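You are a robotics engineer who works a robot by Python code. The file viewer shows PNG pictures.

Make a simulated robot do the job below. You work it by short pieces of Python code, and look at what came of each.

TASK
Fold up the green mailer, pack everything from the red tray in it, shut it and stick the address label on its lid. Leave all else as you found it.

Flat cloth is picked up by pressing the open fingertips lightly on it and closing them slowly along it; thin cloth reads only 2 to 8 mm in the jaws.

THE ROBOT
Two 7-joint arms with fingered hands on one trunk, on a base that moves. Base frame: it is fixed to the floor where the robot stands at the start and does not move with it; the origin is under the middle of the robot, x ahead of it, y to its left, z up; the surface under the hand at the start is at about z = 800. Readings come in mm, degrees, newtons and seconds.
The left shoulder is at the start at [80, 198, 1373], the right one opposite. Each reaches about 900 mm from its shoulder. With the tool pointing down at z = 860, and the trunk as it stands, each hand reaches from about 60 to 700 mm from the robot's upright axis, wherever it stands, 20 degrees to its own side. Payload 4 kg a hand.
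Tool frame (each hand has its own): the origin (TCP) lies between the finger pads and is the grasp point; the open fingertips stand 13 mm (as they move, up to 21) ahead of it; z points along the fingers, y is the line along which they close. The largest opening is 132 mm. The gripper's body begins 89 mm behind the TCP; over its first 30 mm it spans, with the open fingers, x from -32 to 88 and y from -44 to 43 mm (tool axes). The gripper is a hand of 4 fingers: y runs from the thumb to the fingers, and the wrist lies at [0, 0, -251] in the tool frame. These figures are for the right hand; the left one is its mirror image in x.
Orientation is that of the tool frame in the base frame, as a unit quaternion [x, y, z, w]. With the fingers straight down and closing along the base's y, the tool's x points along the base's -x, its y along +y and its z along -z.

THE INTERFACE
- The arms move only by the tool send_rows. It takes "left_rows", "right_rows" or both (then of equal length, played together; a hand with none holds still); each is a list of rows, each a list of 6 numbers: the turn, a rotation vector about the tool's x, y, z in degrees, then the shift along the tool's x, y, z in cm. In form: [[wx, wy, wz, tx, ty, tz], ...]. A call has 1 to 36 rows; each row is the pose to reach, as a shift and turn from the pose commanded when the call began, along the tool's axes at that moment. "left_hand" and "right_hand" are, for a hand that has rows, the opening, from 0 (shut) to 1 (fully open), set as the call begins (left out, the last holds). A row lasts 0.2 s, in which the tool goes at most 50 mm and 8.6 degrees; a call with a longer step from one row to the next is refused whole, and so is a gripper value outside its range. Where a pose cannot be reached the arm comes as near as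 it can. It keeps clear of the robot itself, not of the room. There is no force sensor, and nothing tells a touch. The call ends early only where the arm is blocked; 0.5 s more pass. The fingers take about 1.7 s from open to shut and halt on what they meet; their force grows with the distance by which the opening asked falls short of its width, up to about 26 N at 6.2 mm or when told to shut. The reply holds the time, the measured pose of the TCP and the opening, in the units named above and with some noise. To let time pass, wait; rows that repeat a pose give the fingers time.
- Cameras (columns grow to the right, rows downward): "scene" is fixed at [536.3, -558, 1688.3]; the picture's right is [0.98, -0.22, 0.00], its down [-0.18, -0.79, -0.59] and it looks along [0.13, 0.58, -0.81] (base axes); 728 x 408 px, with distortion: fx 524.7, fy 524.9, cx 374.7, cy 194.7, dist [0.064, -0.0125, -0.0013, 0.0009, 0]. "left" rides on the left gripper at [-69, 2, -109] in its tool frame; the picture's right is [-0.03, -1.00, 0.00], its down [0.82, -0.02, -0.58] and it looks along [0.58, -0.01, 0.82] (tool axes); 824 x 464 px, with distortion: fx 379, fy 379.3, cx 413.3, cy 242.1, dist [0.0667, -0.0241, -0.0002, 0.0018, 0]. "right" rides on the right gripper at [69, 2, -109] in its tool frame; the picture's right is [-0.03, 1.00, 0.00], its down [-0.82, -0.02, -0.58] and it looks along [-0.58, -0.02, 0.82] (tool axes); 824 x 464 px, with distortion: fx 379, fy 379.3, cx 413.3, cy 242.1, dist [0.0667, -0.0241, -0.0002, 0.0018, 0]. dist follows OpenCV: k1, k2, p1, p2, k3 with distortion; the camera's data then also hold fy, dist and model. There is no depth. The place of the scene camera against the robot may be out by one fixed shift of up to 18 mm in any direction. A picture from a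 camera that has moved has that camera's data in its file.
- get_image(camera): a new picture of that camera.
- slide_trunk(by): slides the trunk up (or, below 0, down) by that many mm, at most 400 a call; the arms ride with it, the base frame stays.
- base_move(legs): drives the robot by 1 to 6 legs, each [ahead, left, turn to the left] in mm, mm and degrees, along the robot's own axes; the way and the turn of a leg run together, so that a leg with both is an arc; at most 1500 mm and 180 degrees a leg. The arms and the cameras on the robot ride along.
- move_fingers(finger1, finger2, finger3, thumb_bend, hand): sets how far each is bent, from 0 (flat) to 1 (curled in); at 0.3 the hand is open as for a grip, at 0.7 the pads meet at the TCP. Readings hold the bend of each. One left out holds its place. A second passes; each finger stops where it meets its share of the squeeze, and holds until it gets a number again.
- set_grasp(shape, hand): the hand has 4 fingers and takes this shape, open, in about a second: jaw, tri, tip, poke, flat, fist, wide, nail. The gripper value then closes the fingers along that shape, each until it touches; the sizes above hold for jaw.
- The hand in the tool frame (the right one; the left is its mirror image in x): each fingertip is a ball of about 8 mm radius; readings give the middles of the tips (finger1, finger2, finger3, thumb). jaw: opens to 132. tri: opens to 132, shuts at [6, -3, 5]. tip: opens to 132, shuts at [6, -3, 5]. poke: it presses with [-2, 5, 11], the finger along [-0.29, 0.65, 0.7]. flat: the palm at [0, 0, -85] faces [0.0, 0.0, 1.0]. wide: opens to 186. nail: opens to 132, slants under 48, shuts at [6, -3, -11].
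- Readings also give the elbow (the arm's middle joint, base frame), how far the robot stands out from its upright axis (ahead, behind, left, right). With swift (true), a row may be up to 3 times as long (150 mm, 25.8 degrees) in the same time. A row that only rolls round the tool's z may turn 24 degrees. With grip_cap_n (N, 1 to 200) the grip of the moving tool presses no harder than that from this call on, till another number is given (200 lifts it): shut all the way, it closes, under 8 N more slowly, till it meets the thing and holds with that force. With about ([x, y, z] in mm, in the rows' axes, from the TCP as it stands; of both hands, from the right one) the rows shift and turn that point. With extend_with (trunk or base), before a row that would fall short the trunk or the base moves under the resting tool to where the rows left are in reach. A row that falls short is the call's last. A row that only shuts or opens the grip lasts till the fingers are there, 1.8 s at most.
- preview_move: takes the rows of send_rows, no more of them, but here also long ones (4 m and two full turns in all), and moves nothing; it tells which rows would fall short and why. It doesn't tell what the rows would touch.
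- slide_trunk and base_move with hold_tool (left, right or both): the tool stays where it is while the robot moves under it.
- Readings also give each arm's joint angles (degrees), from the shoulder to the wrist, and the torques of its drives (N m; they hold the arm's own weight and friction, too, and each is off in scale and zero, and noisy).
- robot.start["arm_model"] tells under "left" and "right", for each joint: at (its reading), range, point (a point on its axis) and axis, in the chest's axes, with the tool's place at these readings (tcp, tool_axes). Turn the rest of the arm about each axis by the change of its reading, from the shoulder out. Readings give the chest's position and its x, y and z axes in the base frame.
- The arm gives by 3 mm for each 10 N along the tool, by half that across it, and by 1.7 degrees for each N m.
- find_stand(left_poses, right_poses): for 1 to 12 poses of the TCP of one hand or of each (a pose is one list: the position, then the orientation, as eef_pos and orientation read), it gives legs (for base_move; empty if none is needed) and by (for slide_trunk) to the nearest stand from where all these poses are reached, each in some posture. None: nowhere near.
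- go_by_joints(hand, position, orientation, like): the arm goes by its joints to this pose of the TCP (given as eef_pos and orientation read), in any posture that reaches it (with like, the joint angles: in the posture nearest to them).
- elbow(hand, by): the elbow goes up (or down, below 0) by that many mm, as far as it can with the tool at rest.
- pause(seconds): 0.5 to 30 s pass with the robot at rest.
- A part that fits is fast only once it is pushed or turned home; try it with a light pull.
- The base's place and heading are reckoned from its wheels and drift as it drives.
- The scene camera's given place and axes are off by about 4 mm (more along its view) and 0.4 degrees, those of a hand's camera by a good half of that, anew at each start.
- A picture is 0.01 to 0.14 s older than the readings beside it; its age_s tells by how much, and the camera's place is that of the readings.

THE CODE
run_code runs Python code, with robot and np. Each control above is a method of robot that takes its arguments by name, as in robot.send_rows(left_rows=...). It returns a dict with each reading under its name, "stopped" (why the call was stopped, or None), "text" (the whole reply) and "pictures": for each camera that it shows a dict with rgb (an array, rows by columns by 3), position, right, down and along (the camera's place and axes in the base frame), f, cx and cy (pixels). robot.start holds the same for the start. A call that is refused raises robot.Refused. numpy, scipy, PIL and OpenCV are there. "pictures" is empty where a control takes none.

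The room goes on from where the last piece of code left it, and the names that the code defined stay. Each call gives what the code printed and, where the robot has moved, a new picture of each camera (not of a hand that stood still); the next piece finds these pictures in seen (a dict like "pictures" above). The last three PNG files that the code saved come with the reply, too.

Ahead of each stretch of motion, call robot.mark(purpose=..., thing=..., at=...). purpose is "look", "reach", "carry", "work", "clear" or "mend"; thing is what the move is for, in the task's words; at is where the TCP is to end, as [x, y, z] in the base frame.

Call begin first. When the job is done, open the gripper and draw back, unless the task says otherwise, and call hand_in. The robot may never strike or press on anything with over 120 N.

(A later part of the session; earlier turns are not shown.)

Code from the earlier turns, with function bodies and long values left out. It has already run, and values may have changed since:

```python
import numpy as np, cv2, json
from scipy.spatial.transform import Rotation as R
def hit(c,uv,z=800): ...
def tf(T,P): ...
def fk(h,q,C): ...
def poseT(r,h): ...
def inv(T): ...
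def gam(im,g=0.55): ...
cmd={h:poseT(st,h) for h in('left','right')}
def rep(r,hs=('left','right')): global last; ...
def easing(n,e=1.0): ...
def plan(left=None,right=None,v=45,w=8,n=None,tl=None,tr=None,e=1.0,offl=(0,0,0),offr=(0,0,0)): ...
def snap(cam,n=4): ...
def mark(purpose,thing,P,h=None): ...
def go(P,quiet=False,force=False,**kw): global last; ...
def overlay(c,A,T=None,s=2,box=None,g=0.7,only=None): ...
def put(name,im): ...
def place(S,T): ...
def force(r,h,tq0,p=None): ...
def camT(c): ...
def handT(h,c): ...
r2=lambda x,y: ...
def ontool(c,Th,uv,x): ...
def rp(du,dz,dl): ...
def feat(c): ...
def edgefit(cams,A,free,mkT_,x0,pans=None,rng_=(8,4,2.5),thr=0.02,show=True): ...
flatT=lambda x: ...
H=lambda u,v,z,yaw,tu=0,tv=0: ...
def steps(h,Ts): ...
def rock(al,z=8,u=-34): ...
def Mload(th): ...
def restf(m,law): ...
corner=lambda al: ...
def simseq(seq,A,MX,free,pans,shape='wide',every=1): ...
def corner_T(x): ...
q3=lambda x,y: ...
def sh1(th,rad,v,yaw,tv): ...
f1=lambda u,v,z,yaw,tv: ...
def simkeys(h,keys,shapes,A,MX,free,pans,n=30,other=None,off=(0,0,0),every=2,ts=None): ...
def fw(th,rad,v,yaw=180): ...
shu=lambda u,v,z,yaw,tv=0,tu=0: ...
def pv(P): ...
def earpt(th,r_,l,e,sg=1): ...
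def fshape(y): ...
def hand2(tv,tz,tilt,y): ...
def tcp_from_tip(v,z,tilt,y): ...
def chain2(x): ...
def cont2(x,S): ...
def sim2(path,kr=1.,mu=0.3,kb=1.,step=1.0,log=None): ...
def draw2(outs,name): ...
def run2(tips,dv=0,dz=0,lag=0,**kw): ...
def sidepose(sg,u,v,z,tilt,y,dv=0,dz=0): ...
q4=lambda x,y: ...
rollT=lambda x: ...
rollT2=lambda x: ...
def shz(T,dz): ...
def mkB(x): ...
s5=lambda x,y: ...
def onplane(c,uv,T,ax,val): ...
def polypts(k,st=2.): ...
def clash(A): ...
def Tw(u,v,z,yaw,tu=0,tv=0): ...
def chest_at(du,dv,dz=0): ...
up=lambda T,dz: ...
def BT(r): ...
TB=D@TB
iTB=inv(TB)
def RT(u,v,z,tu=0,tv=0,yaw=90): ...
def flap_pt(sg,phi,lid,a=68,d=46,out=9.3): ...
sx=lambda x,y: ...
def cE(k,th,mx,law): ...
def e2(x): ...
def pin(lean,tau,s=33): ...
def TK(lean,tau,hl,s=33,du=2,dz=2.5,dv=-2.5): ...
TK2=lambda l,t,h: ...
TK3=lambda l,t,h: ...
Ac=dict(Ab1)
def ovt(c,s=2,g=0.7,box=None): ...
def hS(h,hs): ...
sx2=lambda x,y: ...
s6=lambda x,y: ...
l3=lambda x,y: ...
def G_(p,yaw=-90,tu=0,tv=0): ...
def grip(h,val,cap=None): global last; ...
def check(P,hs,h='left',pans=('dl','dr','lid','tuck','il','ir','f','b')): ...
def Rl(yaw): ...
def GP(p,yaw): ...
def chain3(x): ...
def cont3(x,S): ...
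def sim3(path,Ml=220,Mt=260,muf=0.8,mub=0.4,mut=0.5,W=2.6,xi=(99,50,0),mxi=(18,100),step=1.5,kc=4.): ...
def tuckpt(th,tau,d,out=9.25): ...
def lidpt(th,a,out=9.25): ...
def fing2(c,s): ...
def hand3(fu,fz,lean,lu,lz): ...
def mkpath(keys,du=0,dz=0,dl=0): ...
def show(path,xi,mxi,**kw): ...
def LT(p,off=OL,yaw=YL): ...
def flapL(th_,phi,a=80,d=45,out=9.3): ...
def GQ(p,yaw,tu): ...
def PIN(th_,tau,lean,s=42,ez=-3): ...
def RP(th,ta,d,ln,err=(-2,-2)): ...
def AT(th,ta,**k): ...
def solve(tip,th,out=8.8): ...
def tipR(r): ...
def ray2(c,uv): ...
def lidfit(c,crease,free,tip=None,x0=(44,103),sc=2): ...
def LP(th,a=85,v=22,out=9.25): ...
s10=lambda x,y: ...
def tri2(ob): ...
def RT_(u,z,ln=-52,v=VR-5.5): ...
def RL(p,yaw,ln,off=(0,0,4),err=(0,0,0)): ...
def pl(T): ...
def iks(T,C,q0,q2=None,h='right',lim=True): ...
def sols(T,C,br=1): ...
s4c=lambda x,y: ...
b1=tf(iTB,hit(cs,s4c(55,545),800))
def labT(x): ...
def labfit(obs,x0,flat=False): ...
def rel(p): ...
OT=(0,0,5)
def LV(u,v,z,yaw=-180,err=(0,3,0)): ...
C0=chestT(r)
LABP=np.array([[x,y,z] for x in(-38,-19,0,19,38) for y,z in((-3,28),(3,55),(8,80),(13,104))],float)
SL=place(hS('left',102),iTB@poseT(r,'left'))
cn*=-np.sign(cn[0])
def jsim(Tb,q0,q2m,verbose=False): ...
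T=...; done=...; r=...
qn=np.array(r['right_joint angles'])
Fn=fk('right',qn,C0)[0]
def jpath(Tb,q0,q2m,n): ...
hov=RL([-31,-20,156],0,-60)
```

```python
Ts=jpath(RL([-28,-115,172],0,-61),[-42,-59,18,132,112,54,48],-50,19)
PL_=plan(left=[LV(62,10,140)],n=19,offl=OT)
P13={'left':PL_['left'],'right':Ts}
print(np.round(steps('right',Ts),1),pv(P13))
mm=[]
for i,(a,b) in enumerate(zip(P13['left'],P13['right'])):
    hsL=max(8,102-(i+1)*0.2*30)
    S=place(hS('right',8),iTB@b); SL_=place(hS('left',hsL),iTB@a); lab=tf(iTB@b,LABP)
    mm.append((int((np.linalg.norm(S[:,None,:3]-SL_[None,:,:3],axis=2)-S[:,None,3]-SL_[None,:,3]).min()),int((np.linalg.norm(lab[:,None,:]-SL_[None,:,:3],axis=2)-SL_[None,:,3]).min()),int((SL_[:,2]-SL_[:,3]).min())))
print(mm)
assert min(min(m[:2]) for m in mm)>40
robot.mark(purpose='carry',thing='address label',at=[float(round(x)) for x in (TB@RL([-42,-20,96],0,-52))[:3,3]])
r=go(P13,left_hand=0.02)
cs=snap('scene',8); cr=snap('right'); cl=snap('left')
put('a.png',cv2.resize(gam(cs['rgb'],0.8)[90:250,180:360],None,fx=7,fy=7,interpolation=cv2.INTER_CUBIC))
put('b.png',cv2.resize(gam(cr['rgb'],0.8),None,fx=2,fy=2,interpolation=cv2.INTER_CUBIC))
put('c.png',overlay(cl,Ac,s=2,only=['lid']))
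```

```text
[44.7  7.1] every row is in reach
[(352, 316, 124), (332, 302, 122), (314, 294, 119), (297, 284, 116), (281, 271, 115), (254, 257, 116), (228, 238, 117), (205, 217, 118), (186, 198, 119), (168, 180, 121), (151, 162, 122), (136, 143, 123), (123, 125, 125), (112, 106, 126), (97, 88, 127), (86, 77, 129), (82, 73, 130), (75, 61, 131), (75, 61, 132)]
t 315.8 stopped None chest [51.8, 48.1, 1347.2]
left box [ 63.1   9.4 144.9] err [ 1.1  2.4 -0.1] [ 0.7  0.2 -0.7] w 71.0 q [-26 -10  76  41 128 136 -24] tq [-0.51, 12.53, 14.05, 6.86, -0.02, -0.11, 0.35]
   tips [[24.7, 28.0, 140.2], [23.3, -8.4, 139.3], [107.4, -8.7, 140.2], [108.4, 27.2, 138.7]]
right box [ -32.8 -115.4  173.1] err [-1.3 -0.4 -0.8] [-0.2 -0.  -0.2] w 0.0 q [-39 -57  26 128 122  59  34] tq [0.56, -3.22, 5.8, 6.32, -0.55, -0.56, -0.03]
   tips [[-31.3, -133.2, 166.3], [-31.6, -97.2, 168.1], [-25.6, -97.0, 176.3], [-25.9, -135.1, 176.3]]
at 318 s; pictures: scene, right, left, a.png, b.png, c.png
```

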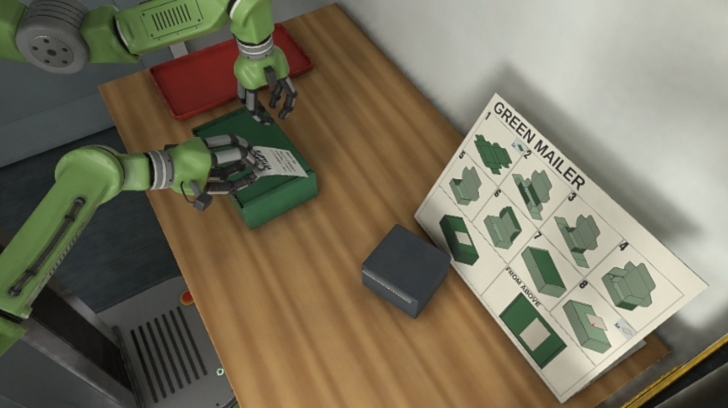

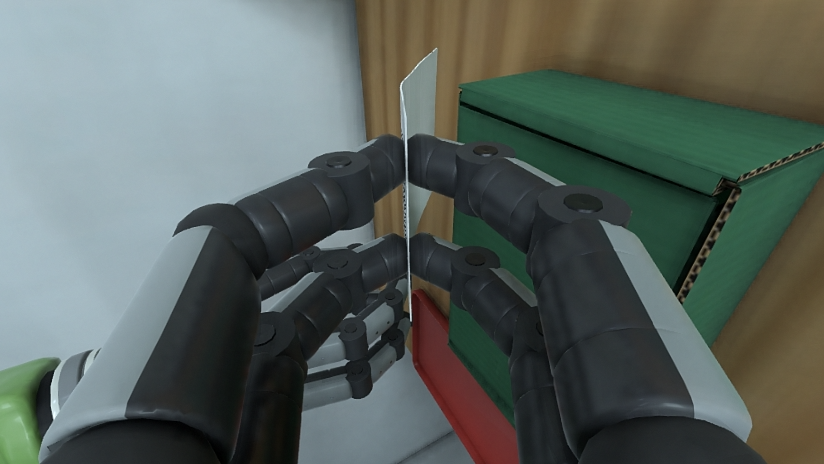

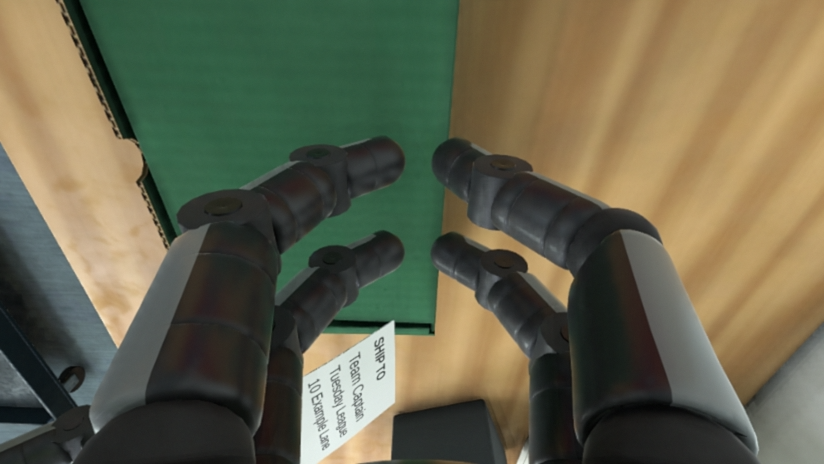

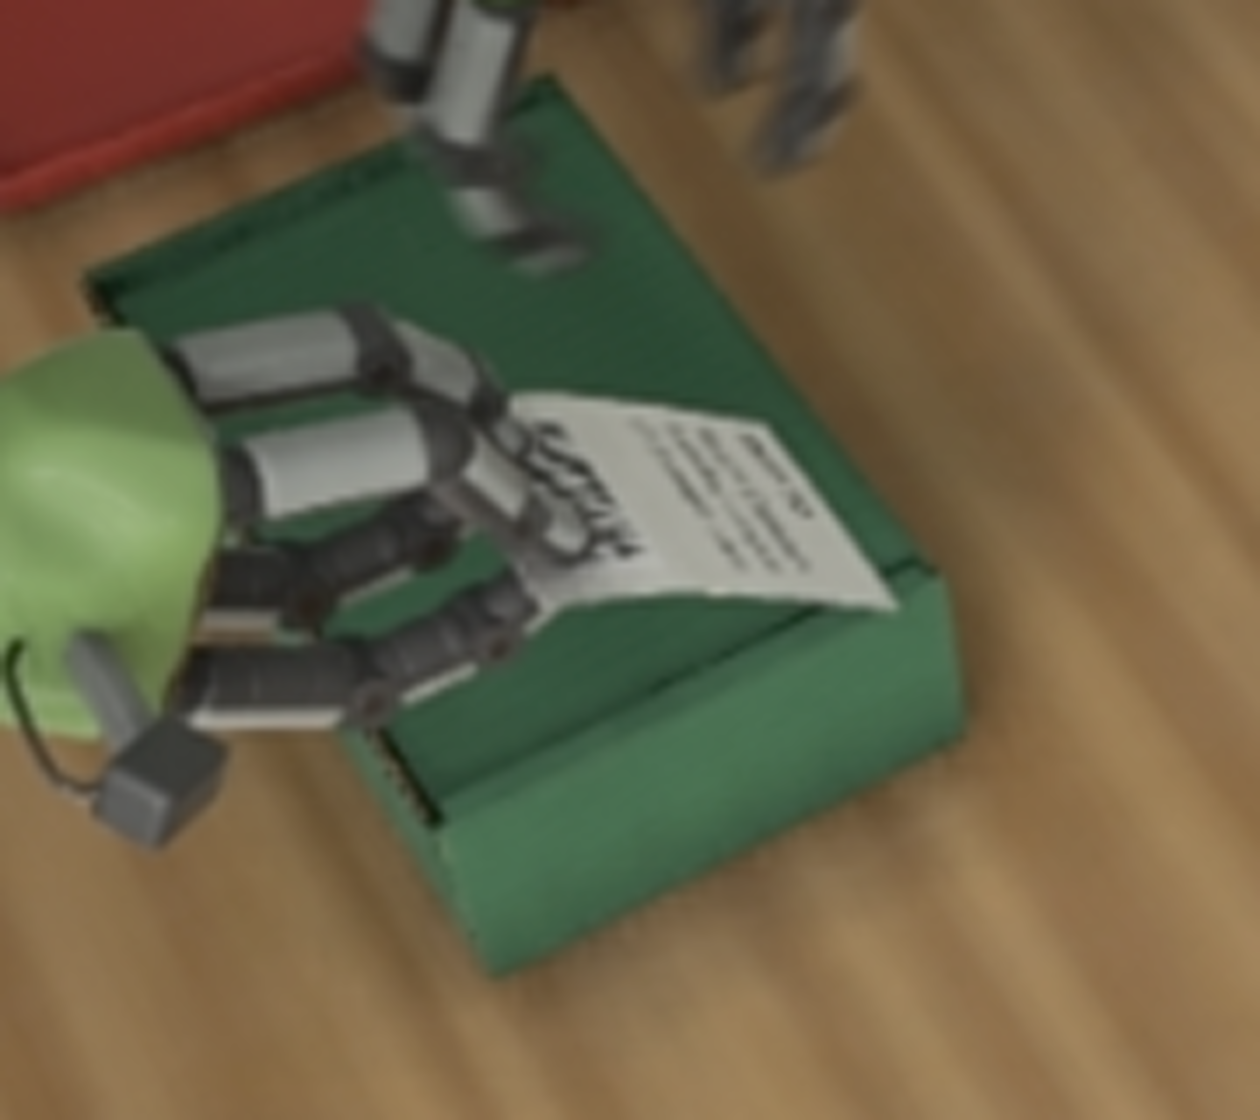

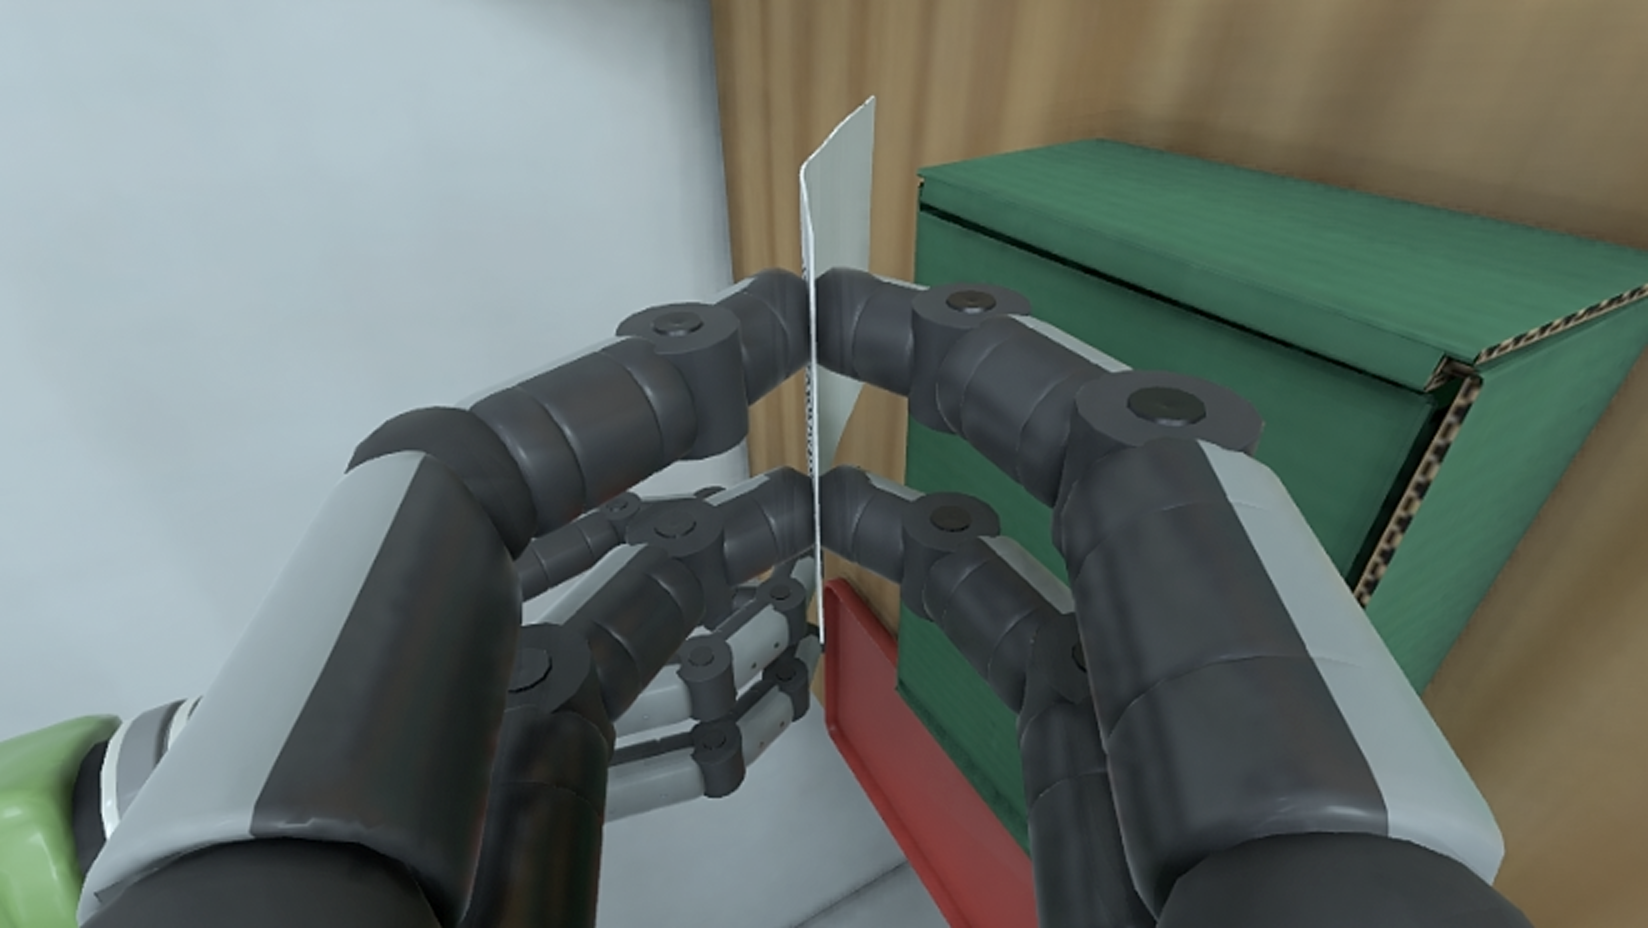

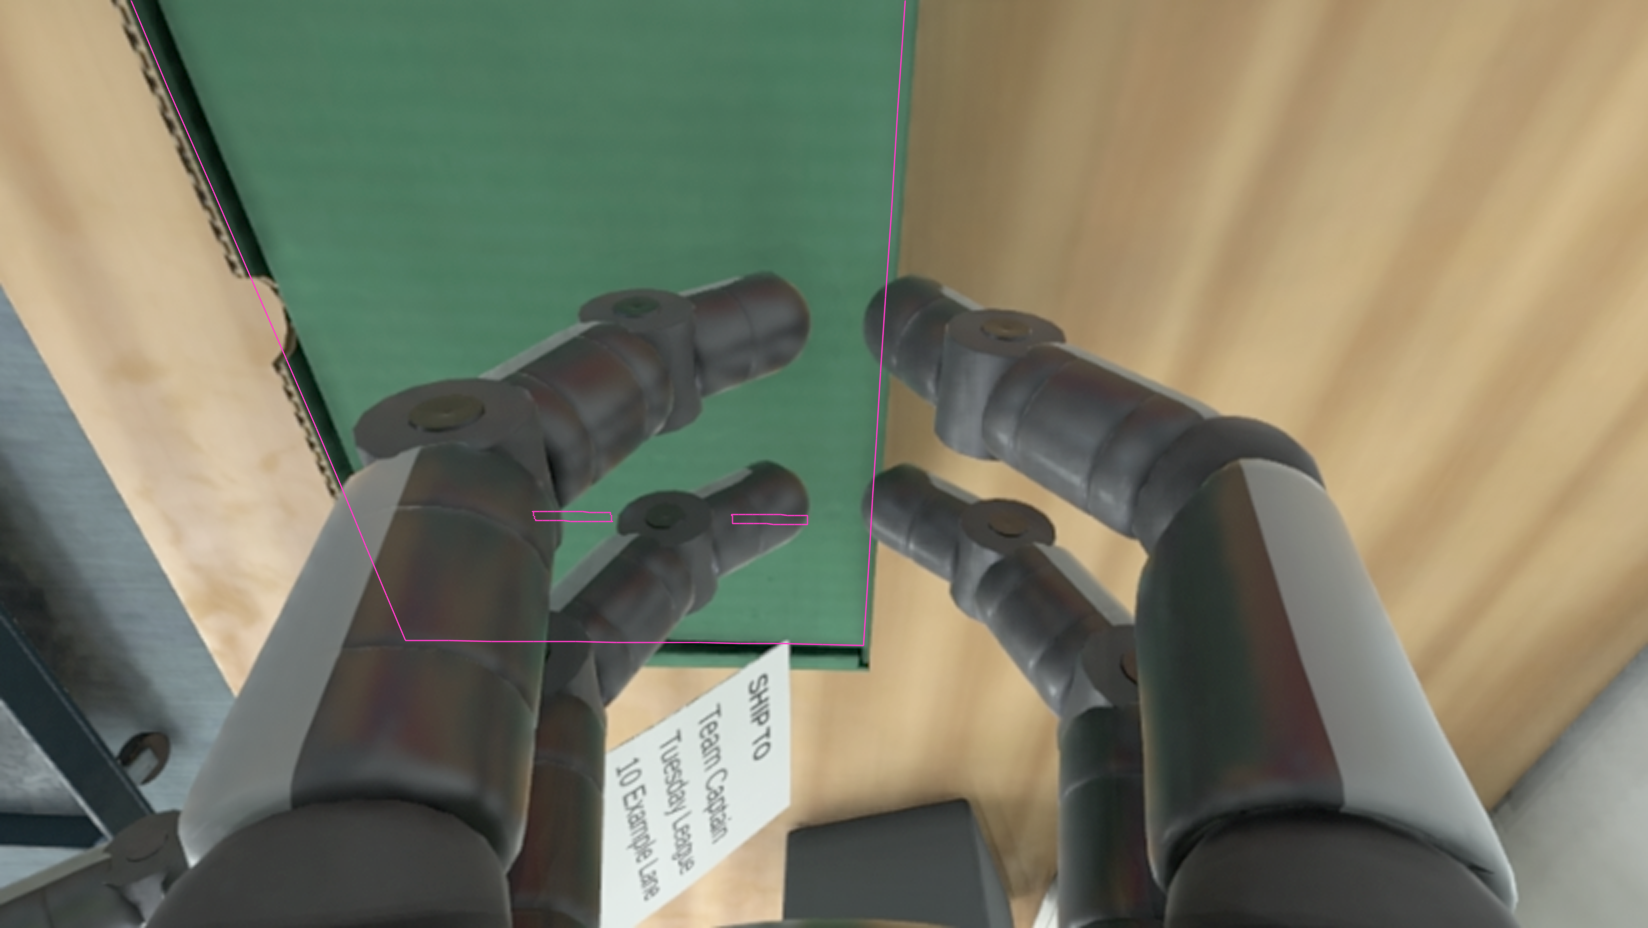

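```python
s7=lambda x,y:np.array([180+x/7-0.43,90+y/7-0.43]); h2=lambda x,y:np.array([x/2-0.25,y/2-0.25])
Cc,res=tri2([(cl,h2(789,641)),(cs,s7(768,424))]); print('C',Cc.round(1),res)
Dd,res=tri2([(cl,h2(790,805)),(cs,s7(897,609)),(cr,h2(873,97))]); print('D',Dd.round(1),res)
Dd2,res=tri2([(cl,h2(790,805)),(cr,h2(873,97))]); print('D hands',Dd2.round(1),res)
print('pinch',tf(iTB@poseT(r,'right'),(0,-1,4)).round(1))
for nm,c,uv,z in [('hinge',cl,h2(917,0),77.4),('hinge',cl,h2(870,645),77.4),('front',cl,h2(160,0),75),('front',cl,h2(356,465),75),('right',cl,h2(720,644),76.5),('lid RR',cr,h2(921,211),77.4),('lid RF',cr,h2(1432,405),75)]:
    print(nm,tf(iTB,hit(c,uv,800+z)).round(1))
print(tri2([(cl,h2(860,647)),(cr,h2(921,211))]))
```

```text
C [ 54.4 -73.6 110.2] [ 0.2  0.  -0.2  0.1]
D [  53.1 -151.3  109.2] [-0.5  1.5  2.1  0.1  1.5  1.7]
D hands [  54.4 -151.8  108.6] [0.9 1.3 1.4 0.7]
pinch [ -28.9 -115.4  172. ]
hinge [79.2 69.4 77.4]
hinge [  79.1 -108.9   77.4]
front [-68.3  65.3  75. ]
front [-67.4 -42.5  75. ]
right [  29.4 -110.4   76.5]
lid RR [  76.7 -114.5   77.4]
lid RF [ -75.  -114.7   75. ]
(array([  76.98200222, -113.43858167,   75.6904693 ]), array([1. , 1.3, 1.3, 0.9]))
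at 318 s; pictures: none, as the robot has not moved
```

```python
ER=(-1,1,-2); OP=(0,-1,4)
Wr=[RL([-25,-52,163],0,-61,OP,ER),RL([-22.5,-23,141],0,-61,OP,ER),RL([-36,-23,116],0,-56,OP,ER),RL([-39.7,-23,96],0,-52,OP,ER)]
Wl=[LV(62,2,141),LV(58,-10,136),LV(51,-18,122),LV(44,-20,104)]
P14=plan(left=Wl,right=Wr,tl=[1.5,1.3,1.3,1.3],tr=[1.5,1.3,1.3,1.3],n=13,offl=OT,offr=OP)
for a,b in zip(P14['left'],P14['right']):
    S=place(hS('right',8),iTB@b); SL_=place(hS('left',12),iTB@a)
    print(tf(iTB@a,OT).round(),tf(iTB@b,OP).round(),int((np.linalg.norm(S[:,None,:3]-SL_[None,:,:3],axis=2)-S[:,None,3]-SL_[None,:,3]).min()),(S[:,2]-S[:,3]).min().round())
mark('carry','address label',P14,'right')
r=go(P14)
tqL3=np.array(r['left_joint torques']); tqR3=np.array(r['right_joint torques'])
cs=snap('scene',8); cr=snap('right'); cl=snap('left')
put('a.png',cv2.resize(gam(cs['rgb'],0.8)[90:250,180:360],None,fx=7,fy=7,interpolation=cv2.INTER_CUBIC))
put('b.png',cv2.resize(gam(cr['rgb'],0.8),None,fx=2,fy=2,interpolation=cv2.INTER_CUBIC))
put('c.png',overlay(cl,Ac,s=2,only=['lid']))
```

```text
[ 62.   6. 140.] [ -27. -106.  173.] 66 143.0
[ 63.   4. 141.] [-26. -84. 171.] 46 142.0
[ 62.   2. 141.] [-25. -66. 168.] 30 139.0
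[ 62.  -1. 141.] [-24. -51. 164.] 21 135.0
[ 61.  -5. 140.] [-22. -38. 158.] 17 129.0
[ 59. -10. 138.] [-20. -27. 149.] 19 120.0
[ 58. -14. 135.] [-23. -24. 141.] 19 111.0
[ 55. -17. 131.] [-28. -23. 132.] 22 104.0
[ 52. -20. 125.] [-33. -24. 123.] 24 98.0
[ 50. -22. 120.] [-36. -24. 115.] 24 92.0
[ 48. -23. 113.] [-38. -24. 107.] 22 86.0
[ 45. -23. 107.] [-39. -24. 101.] 20 81.0
[ 44. -23. 104.] [-39. -24.  98.] 18 79.0
t 320.9 stopped None chest [51.6, 48.1, 1347.1]
left box [ 43.1 -20.2 108. ] err [-0.9  2.8 -1. ] [ 0.6  0.3 -0.5] w 3.2 q [-30 -10  68  44 132 130 -15] tq [-0.43, 12.41, 13.61, 6.6, 0.13, -0.14, 0.28]
   tips [[34.5, -2.0, 103.4], [33.1, -37.9, 102.6], [53.4, -38.6, 103.0], [52.6, -1.5, 103.3]]
right box [-42.6 -22.6 100. ] err [-0.2  1.4  0.3] [-0.1  0.  -0.1] w 0.0 q [-59 -42  28 112 112  83  39] tq [0.36, 0.15, 6.92, 6.0, -0.7, -0.57, 0.0]
   tips [[-42.2, -40.4, 93.0], [-42.2, -4.4, 95.0], [-35.0, -4.2, 102.0], [-36.2, -41.1, 100.8]]
at 321 s; pictures: scene, right, left, a.png, b.png, c.png
```

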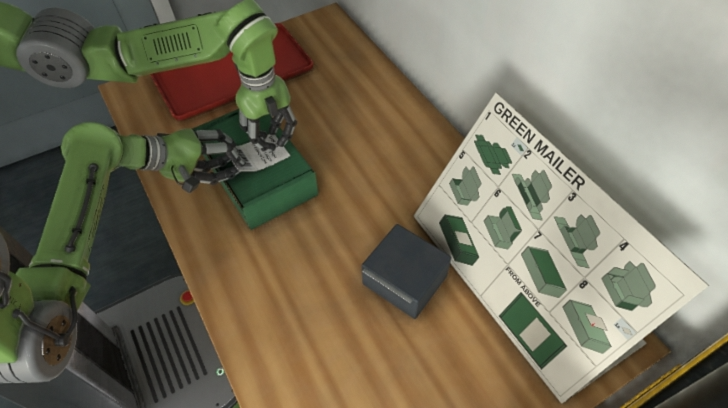

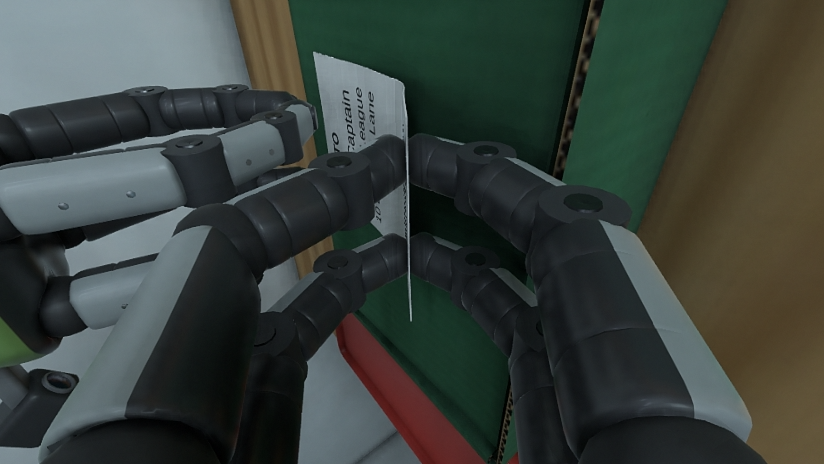

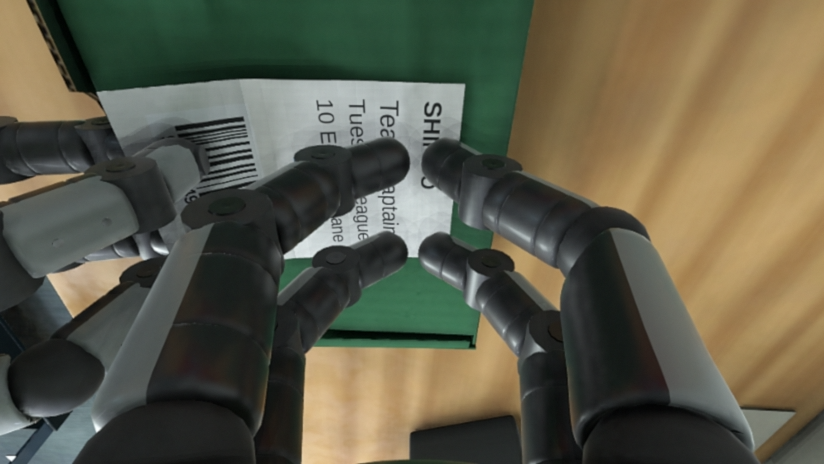

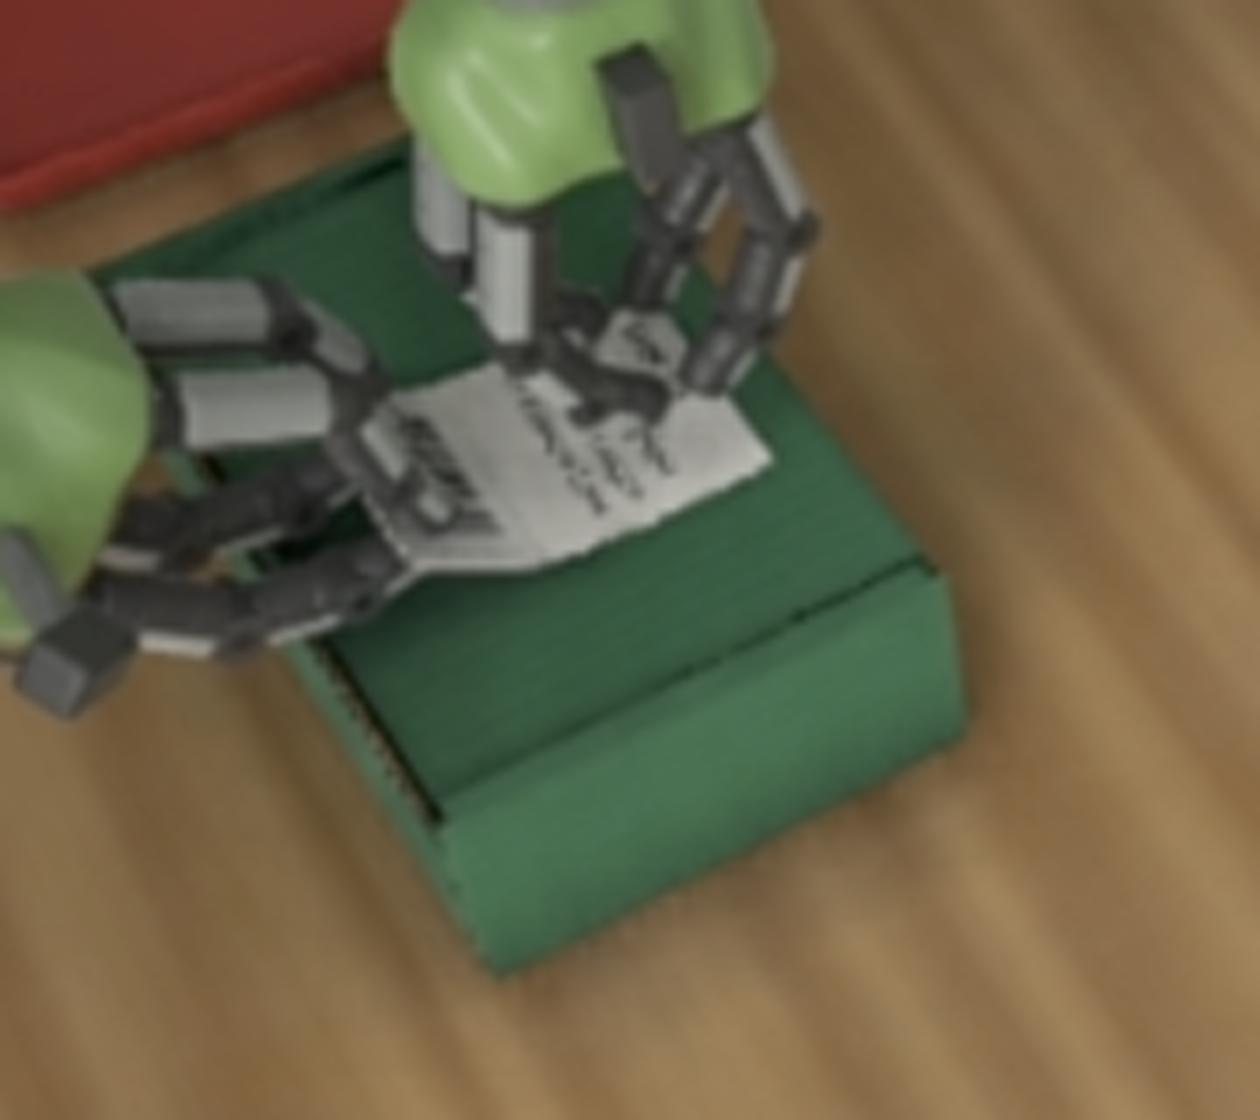

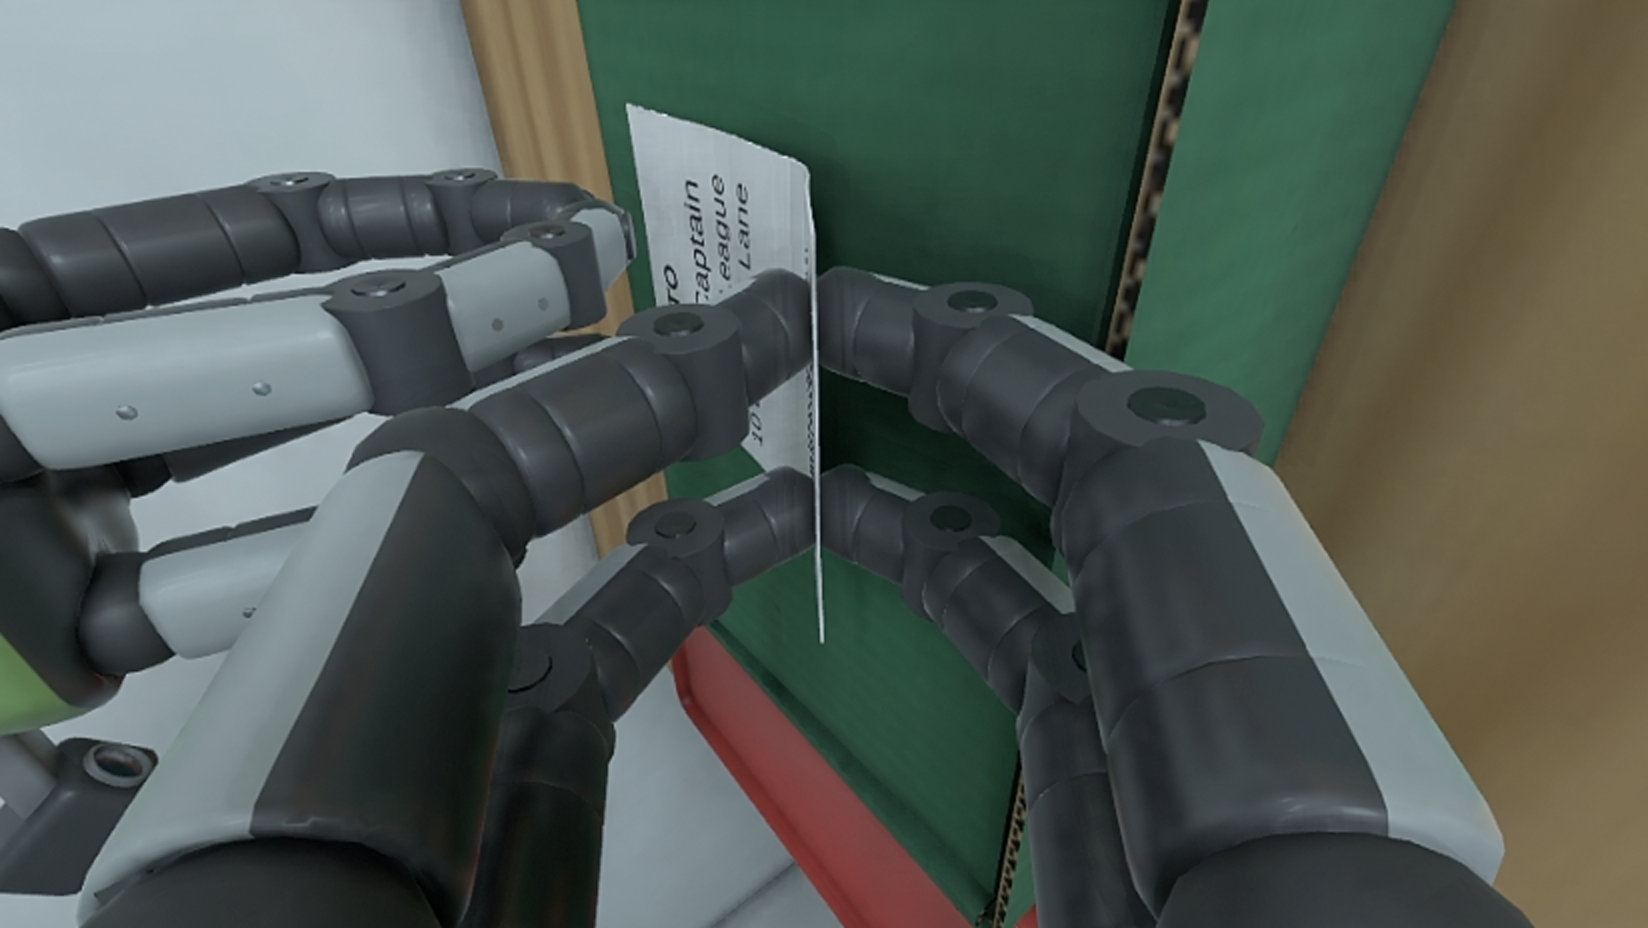

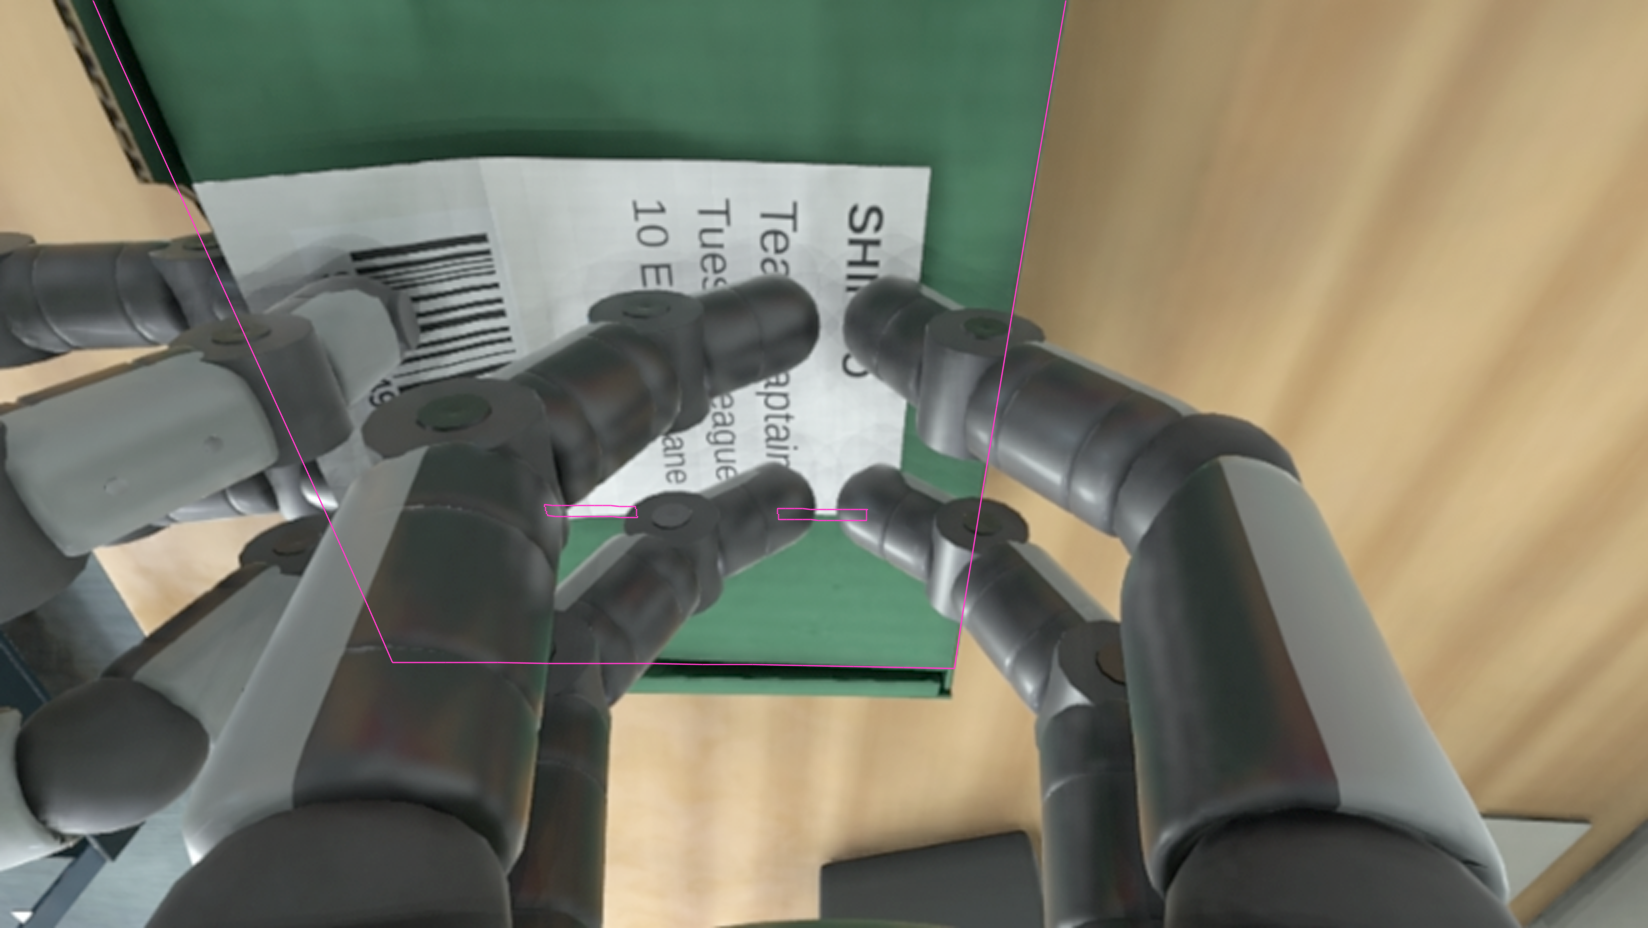

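```python
print('C',tf(iTB,hit(cl,h2(930,168),877.3)).round(1),'D',tf(iTB,hit(cr,h2(626,103),877.3)).round(1),'hinge',tf(iTB,hit(cl,h2(1066,0),877.4)).round(1))
P15=plan(left=[LV(44,-20,82)],right=[RL([-40,-23,92.5],0,-52,OP,ER)],n=5,offl=OT,offr=OP)
P15={h:P15[h]+[P15[h][-1]] for h in P15}
mark('work','address label',P15,'left')
r=go(P15,left_hand=0.02,grip_cap_n=200)
print(force(r,'left',tqL3),force(r,'right',tqR3),r['left_fingertips'],r['right_fingertips'],r['right_bend'])
cs=snap('scene',8); cr=snap('right'); cl=snap('left')
put('b.png',cv2.resize(gam(cr['rgb'],0.8),None,fx=2,fy=2,interpolation=cv2.INTER_CUBIC))
put('c.png',overlay(cl,Ac,s=2,only=['lid']))
```

```text
C [58.4 17.1 77.3] D [ 65.6 -61.8  77.3] hinge [76.8 41.2 77.4]
t 322.3 stopped None chest [51.0, 46.9, 1347.5]
left box [ 43.7 -20.   91.6] err [-0.3  3.   4.6] [ 0.3 -0.1 -0.5] w 4.4 q [-30  -9  65  45 135 127 -13] tq [-1.1, 6.65, 8.56, 3.28, 0.05, -0.16, 0.26]
   tips [[35.1, -1.8, 86.9], [33.8, -37.7, 86.2], [51.6, -38.9, 87.6], [52.4, -1.2, 87.3]]
right box [-43.3 -22.   95. ] err [-0.5  2.  -1.2] [-0.2  0.1 -0. ] w 0.0 q [-59 -42  27 111 112  82  39] tq [-0.03, 0.24, 8.53, 7.45, -1.04, -0.78, 0.0]
   tips [[-42.8, -39.8, 88.1], [-42.9, -3.8, 89.9], [-36.9, -4.0, 96.3], [-36.8, -40.5, 95.9]]
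(array([ -0.13634695,  -0.31510659, -11.40946266]), array([-0.5, -0.8,  0.2,  0.2, -0.2, -0.1, -0. ])) (array([-3.34577807, -0.2930426 ,  4.59311886]), array([ 0. , -0.3,  0.4, -0.1,  0. ,  0. ,  0. ])) [[-18.1, 8.8, 4.8], [17.8, 9.8, 5.3], [18.8, -8.0, 3.9], [-18.9, -8.5, 4.4]] [[17.8, 5.2, 4.7], [-18.2, 3.7, 3.4], [-18.0, -5.0, 4.2], [18.5, -4.6, 4.6]] [0.71, 0.72, 0.71, 0.72]
at 322 s; pictures: scene, right, left, b.png, c.png
```

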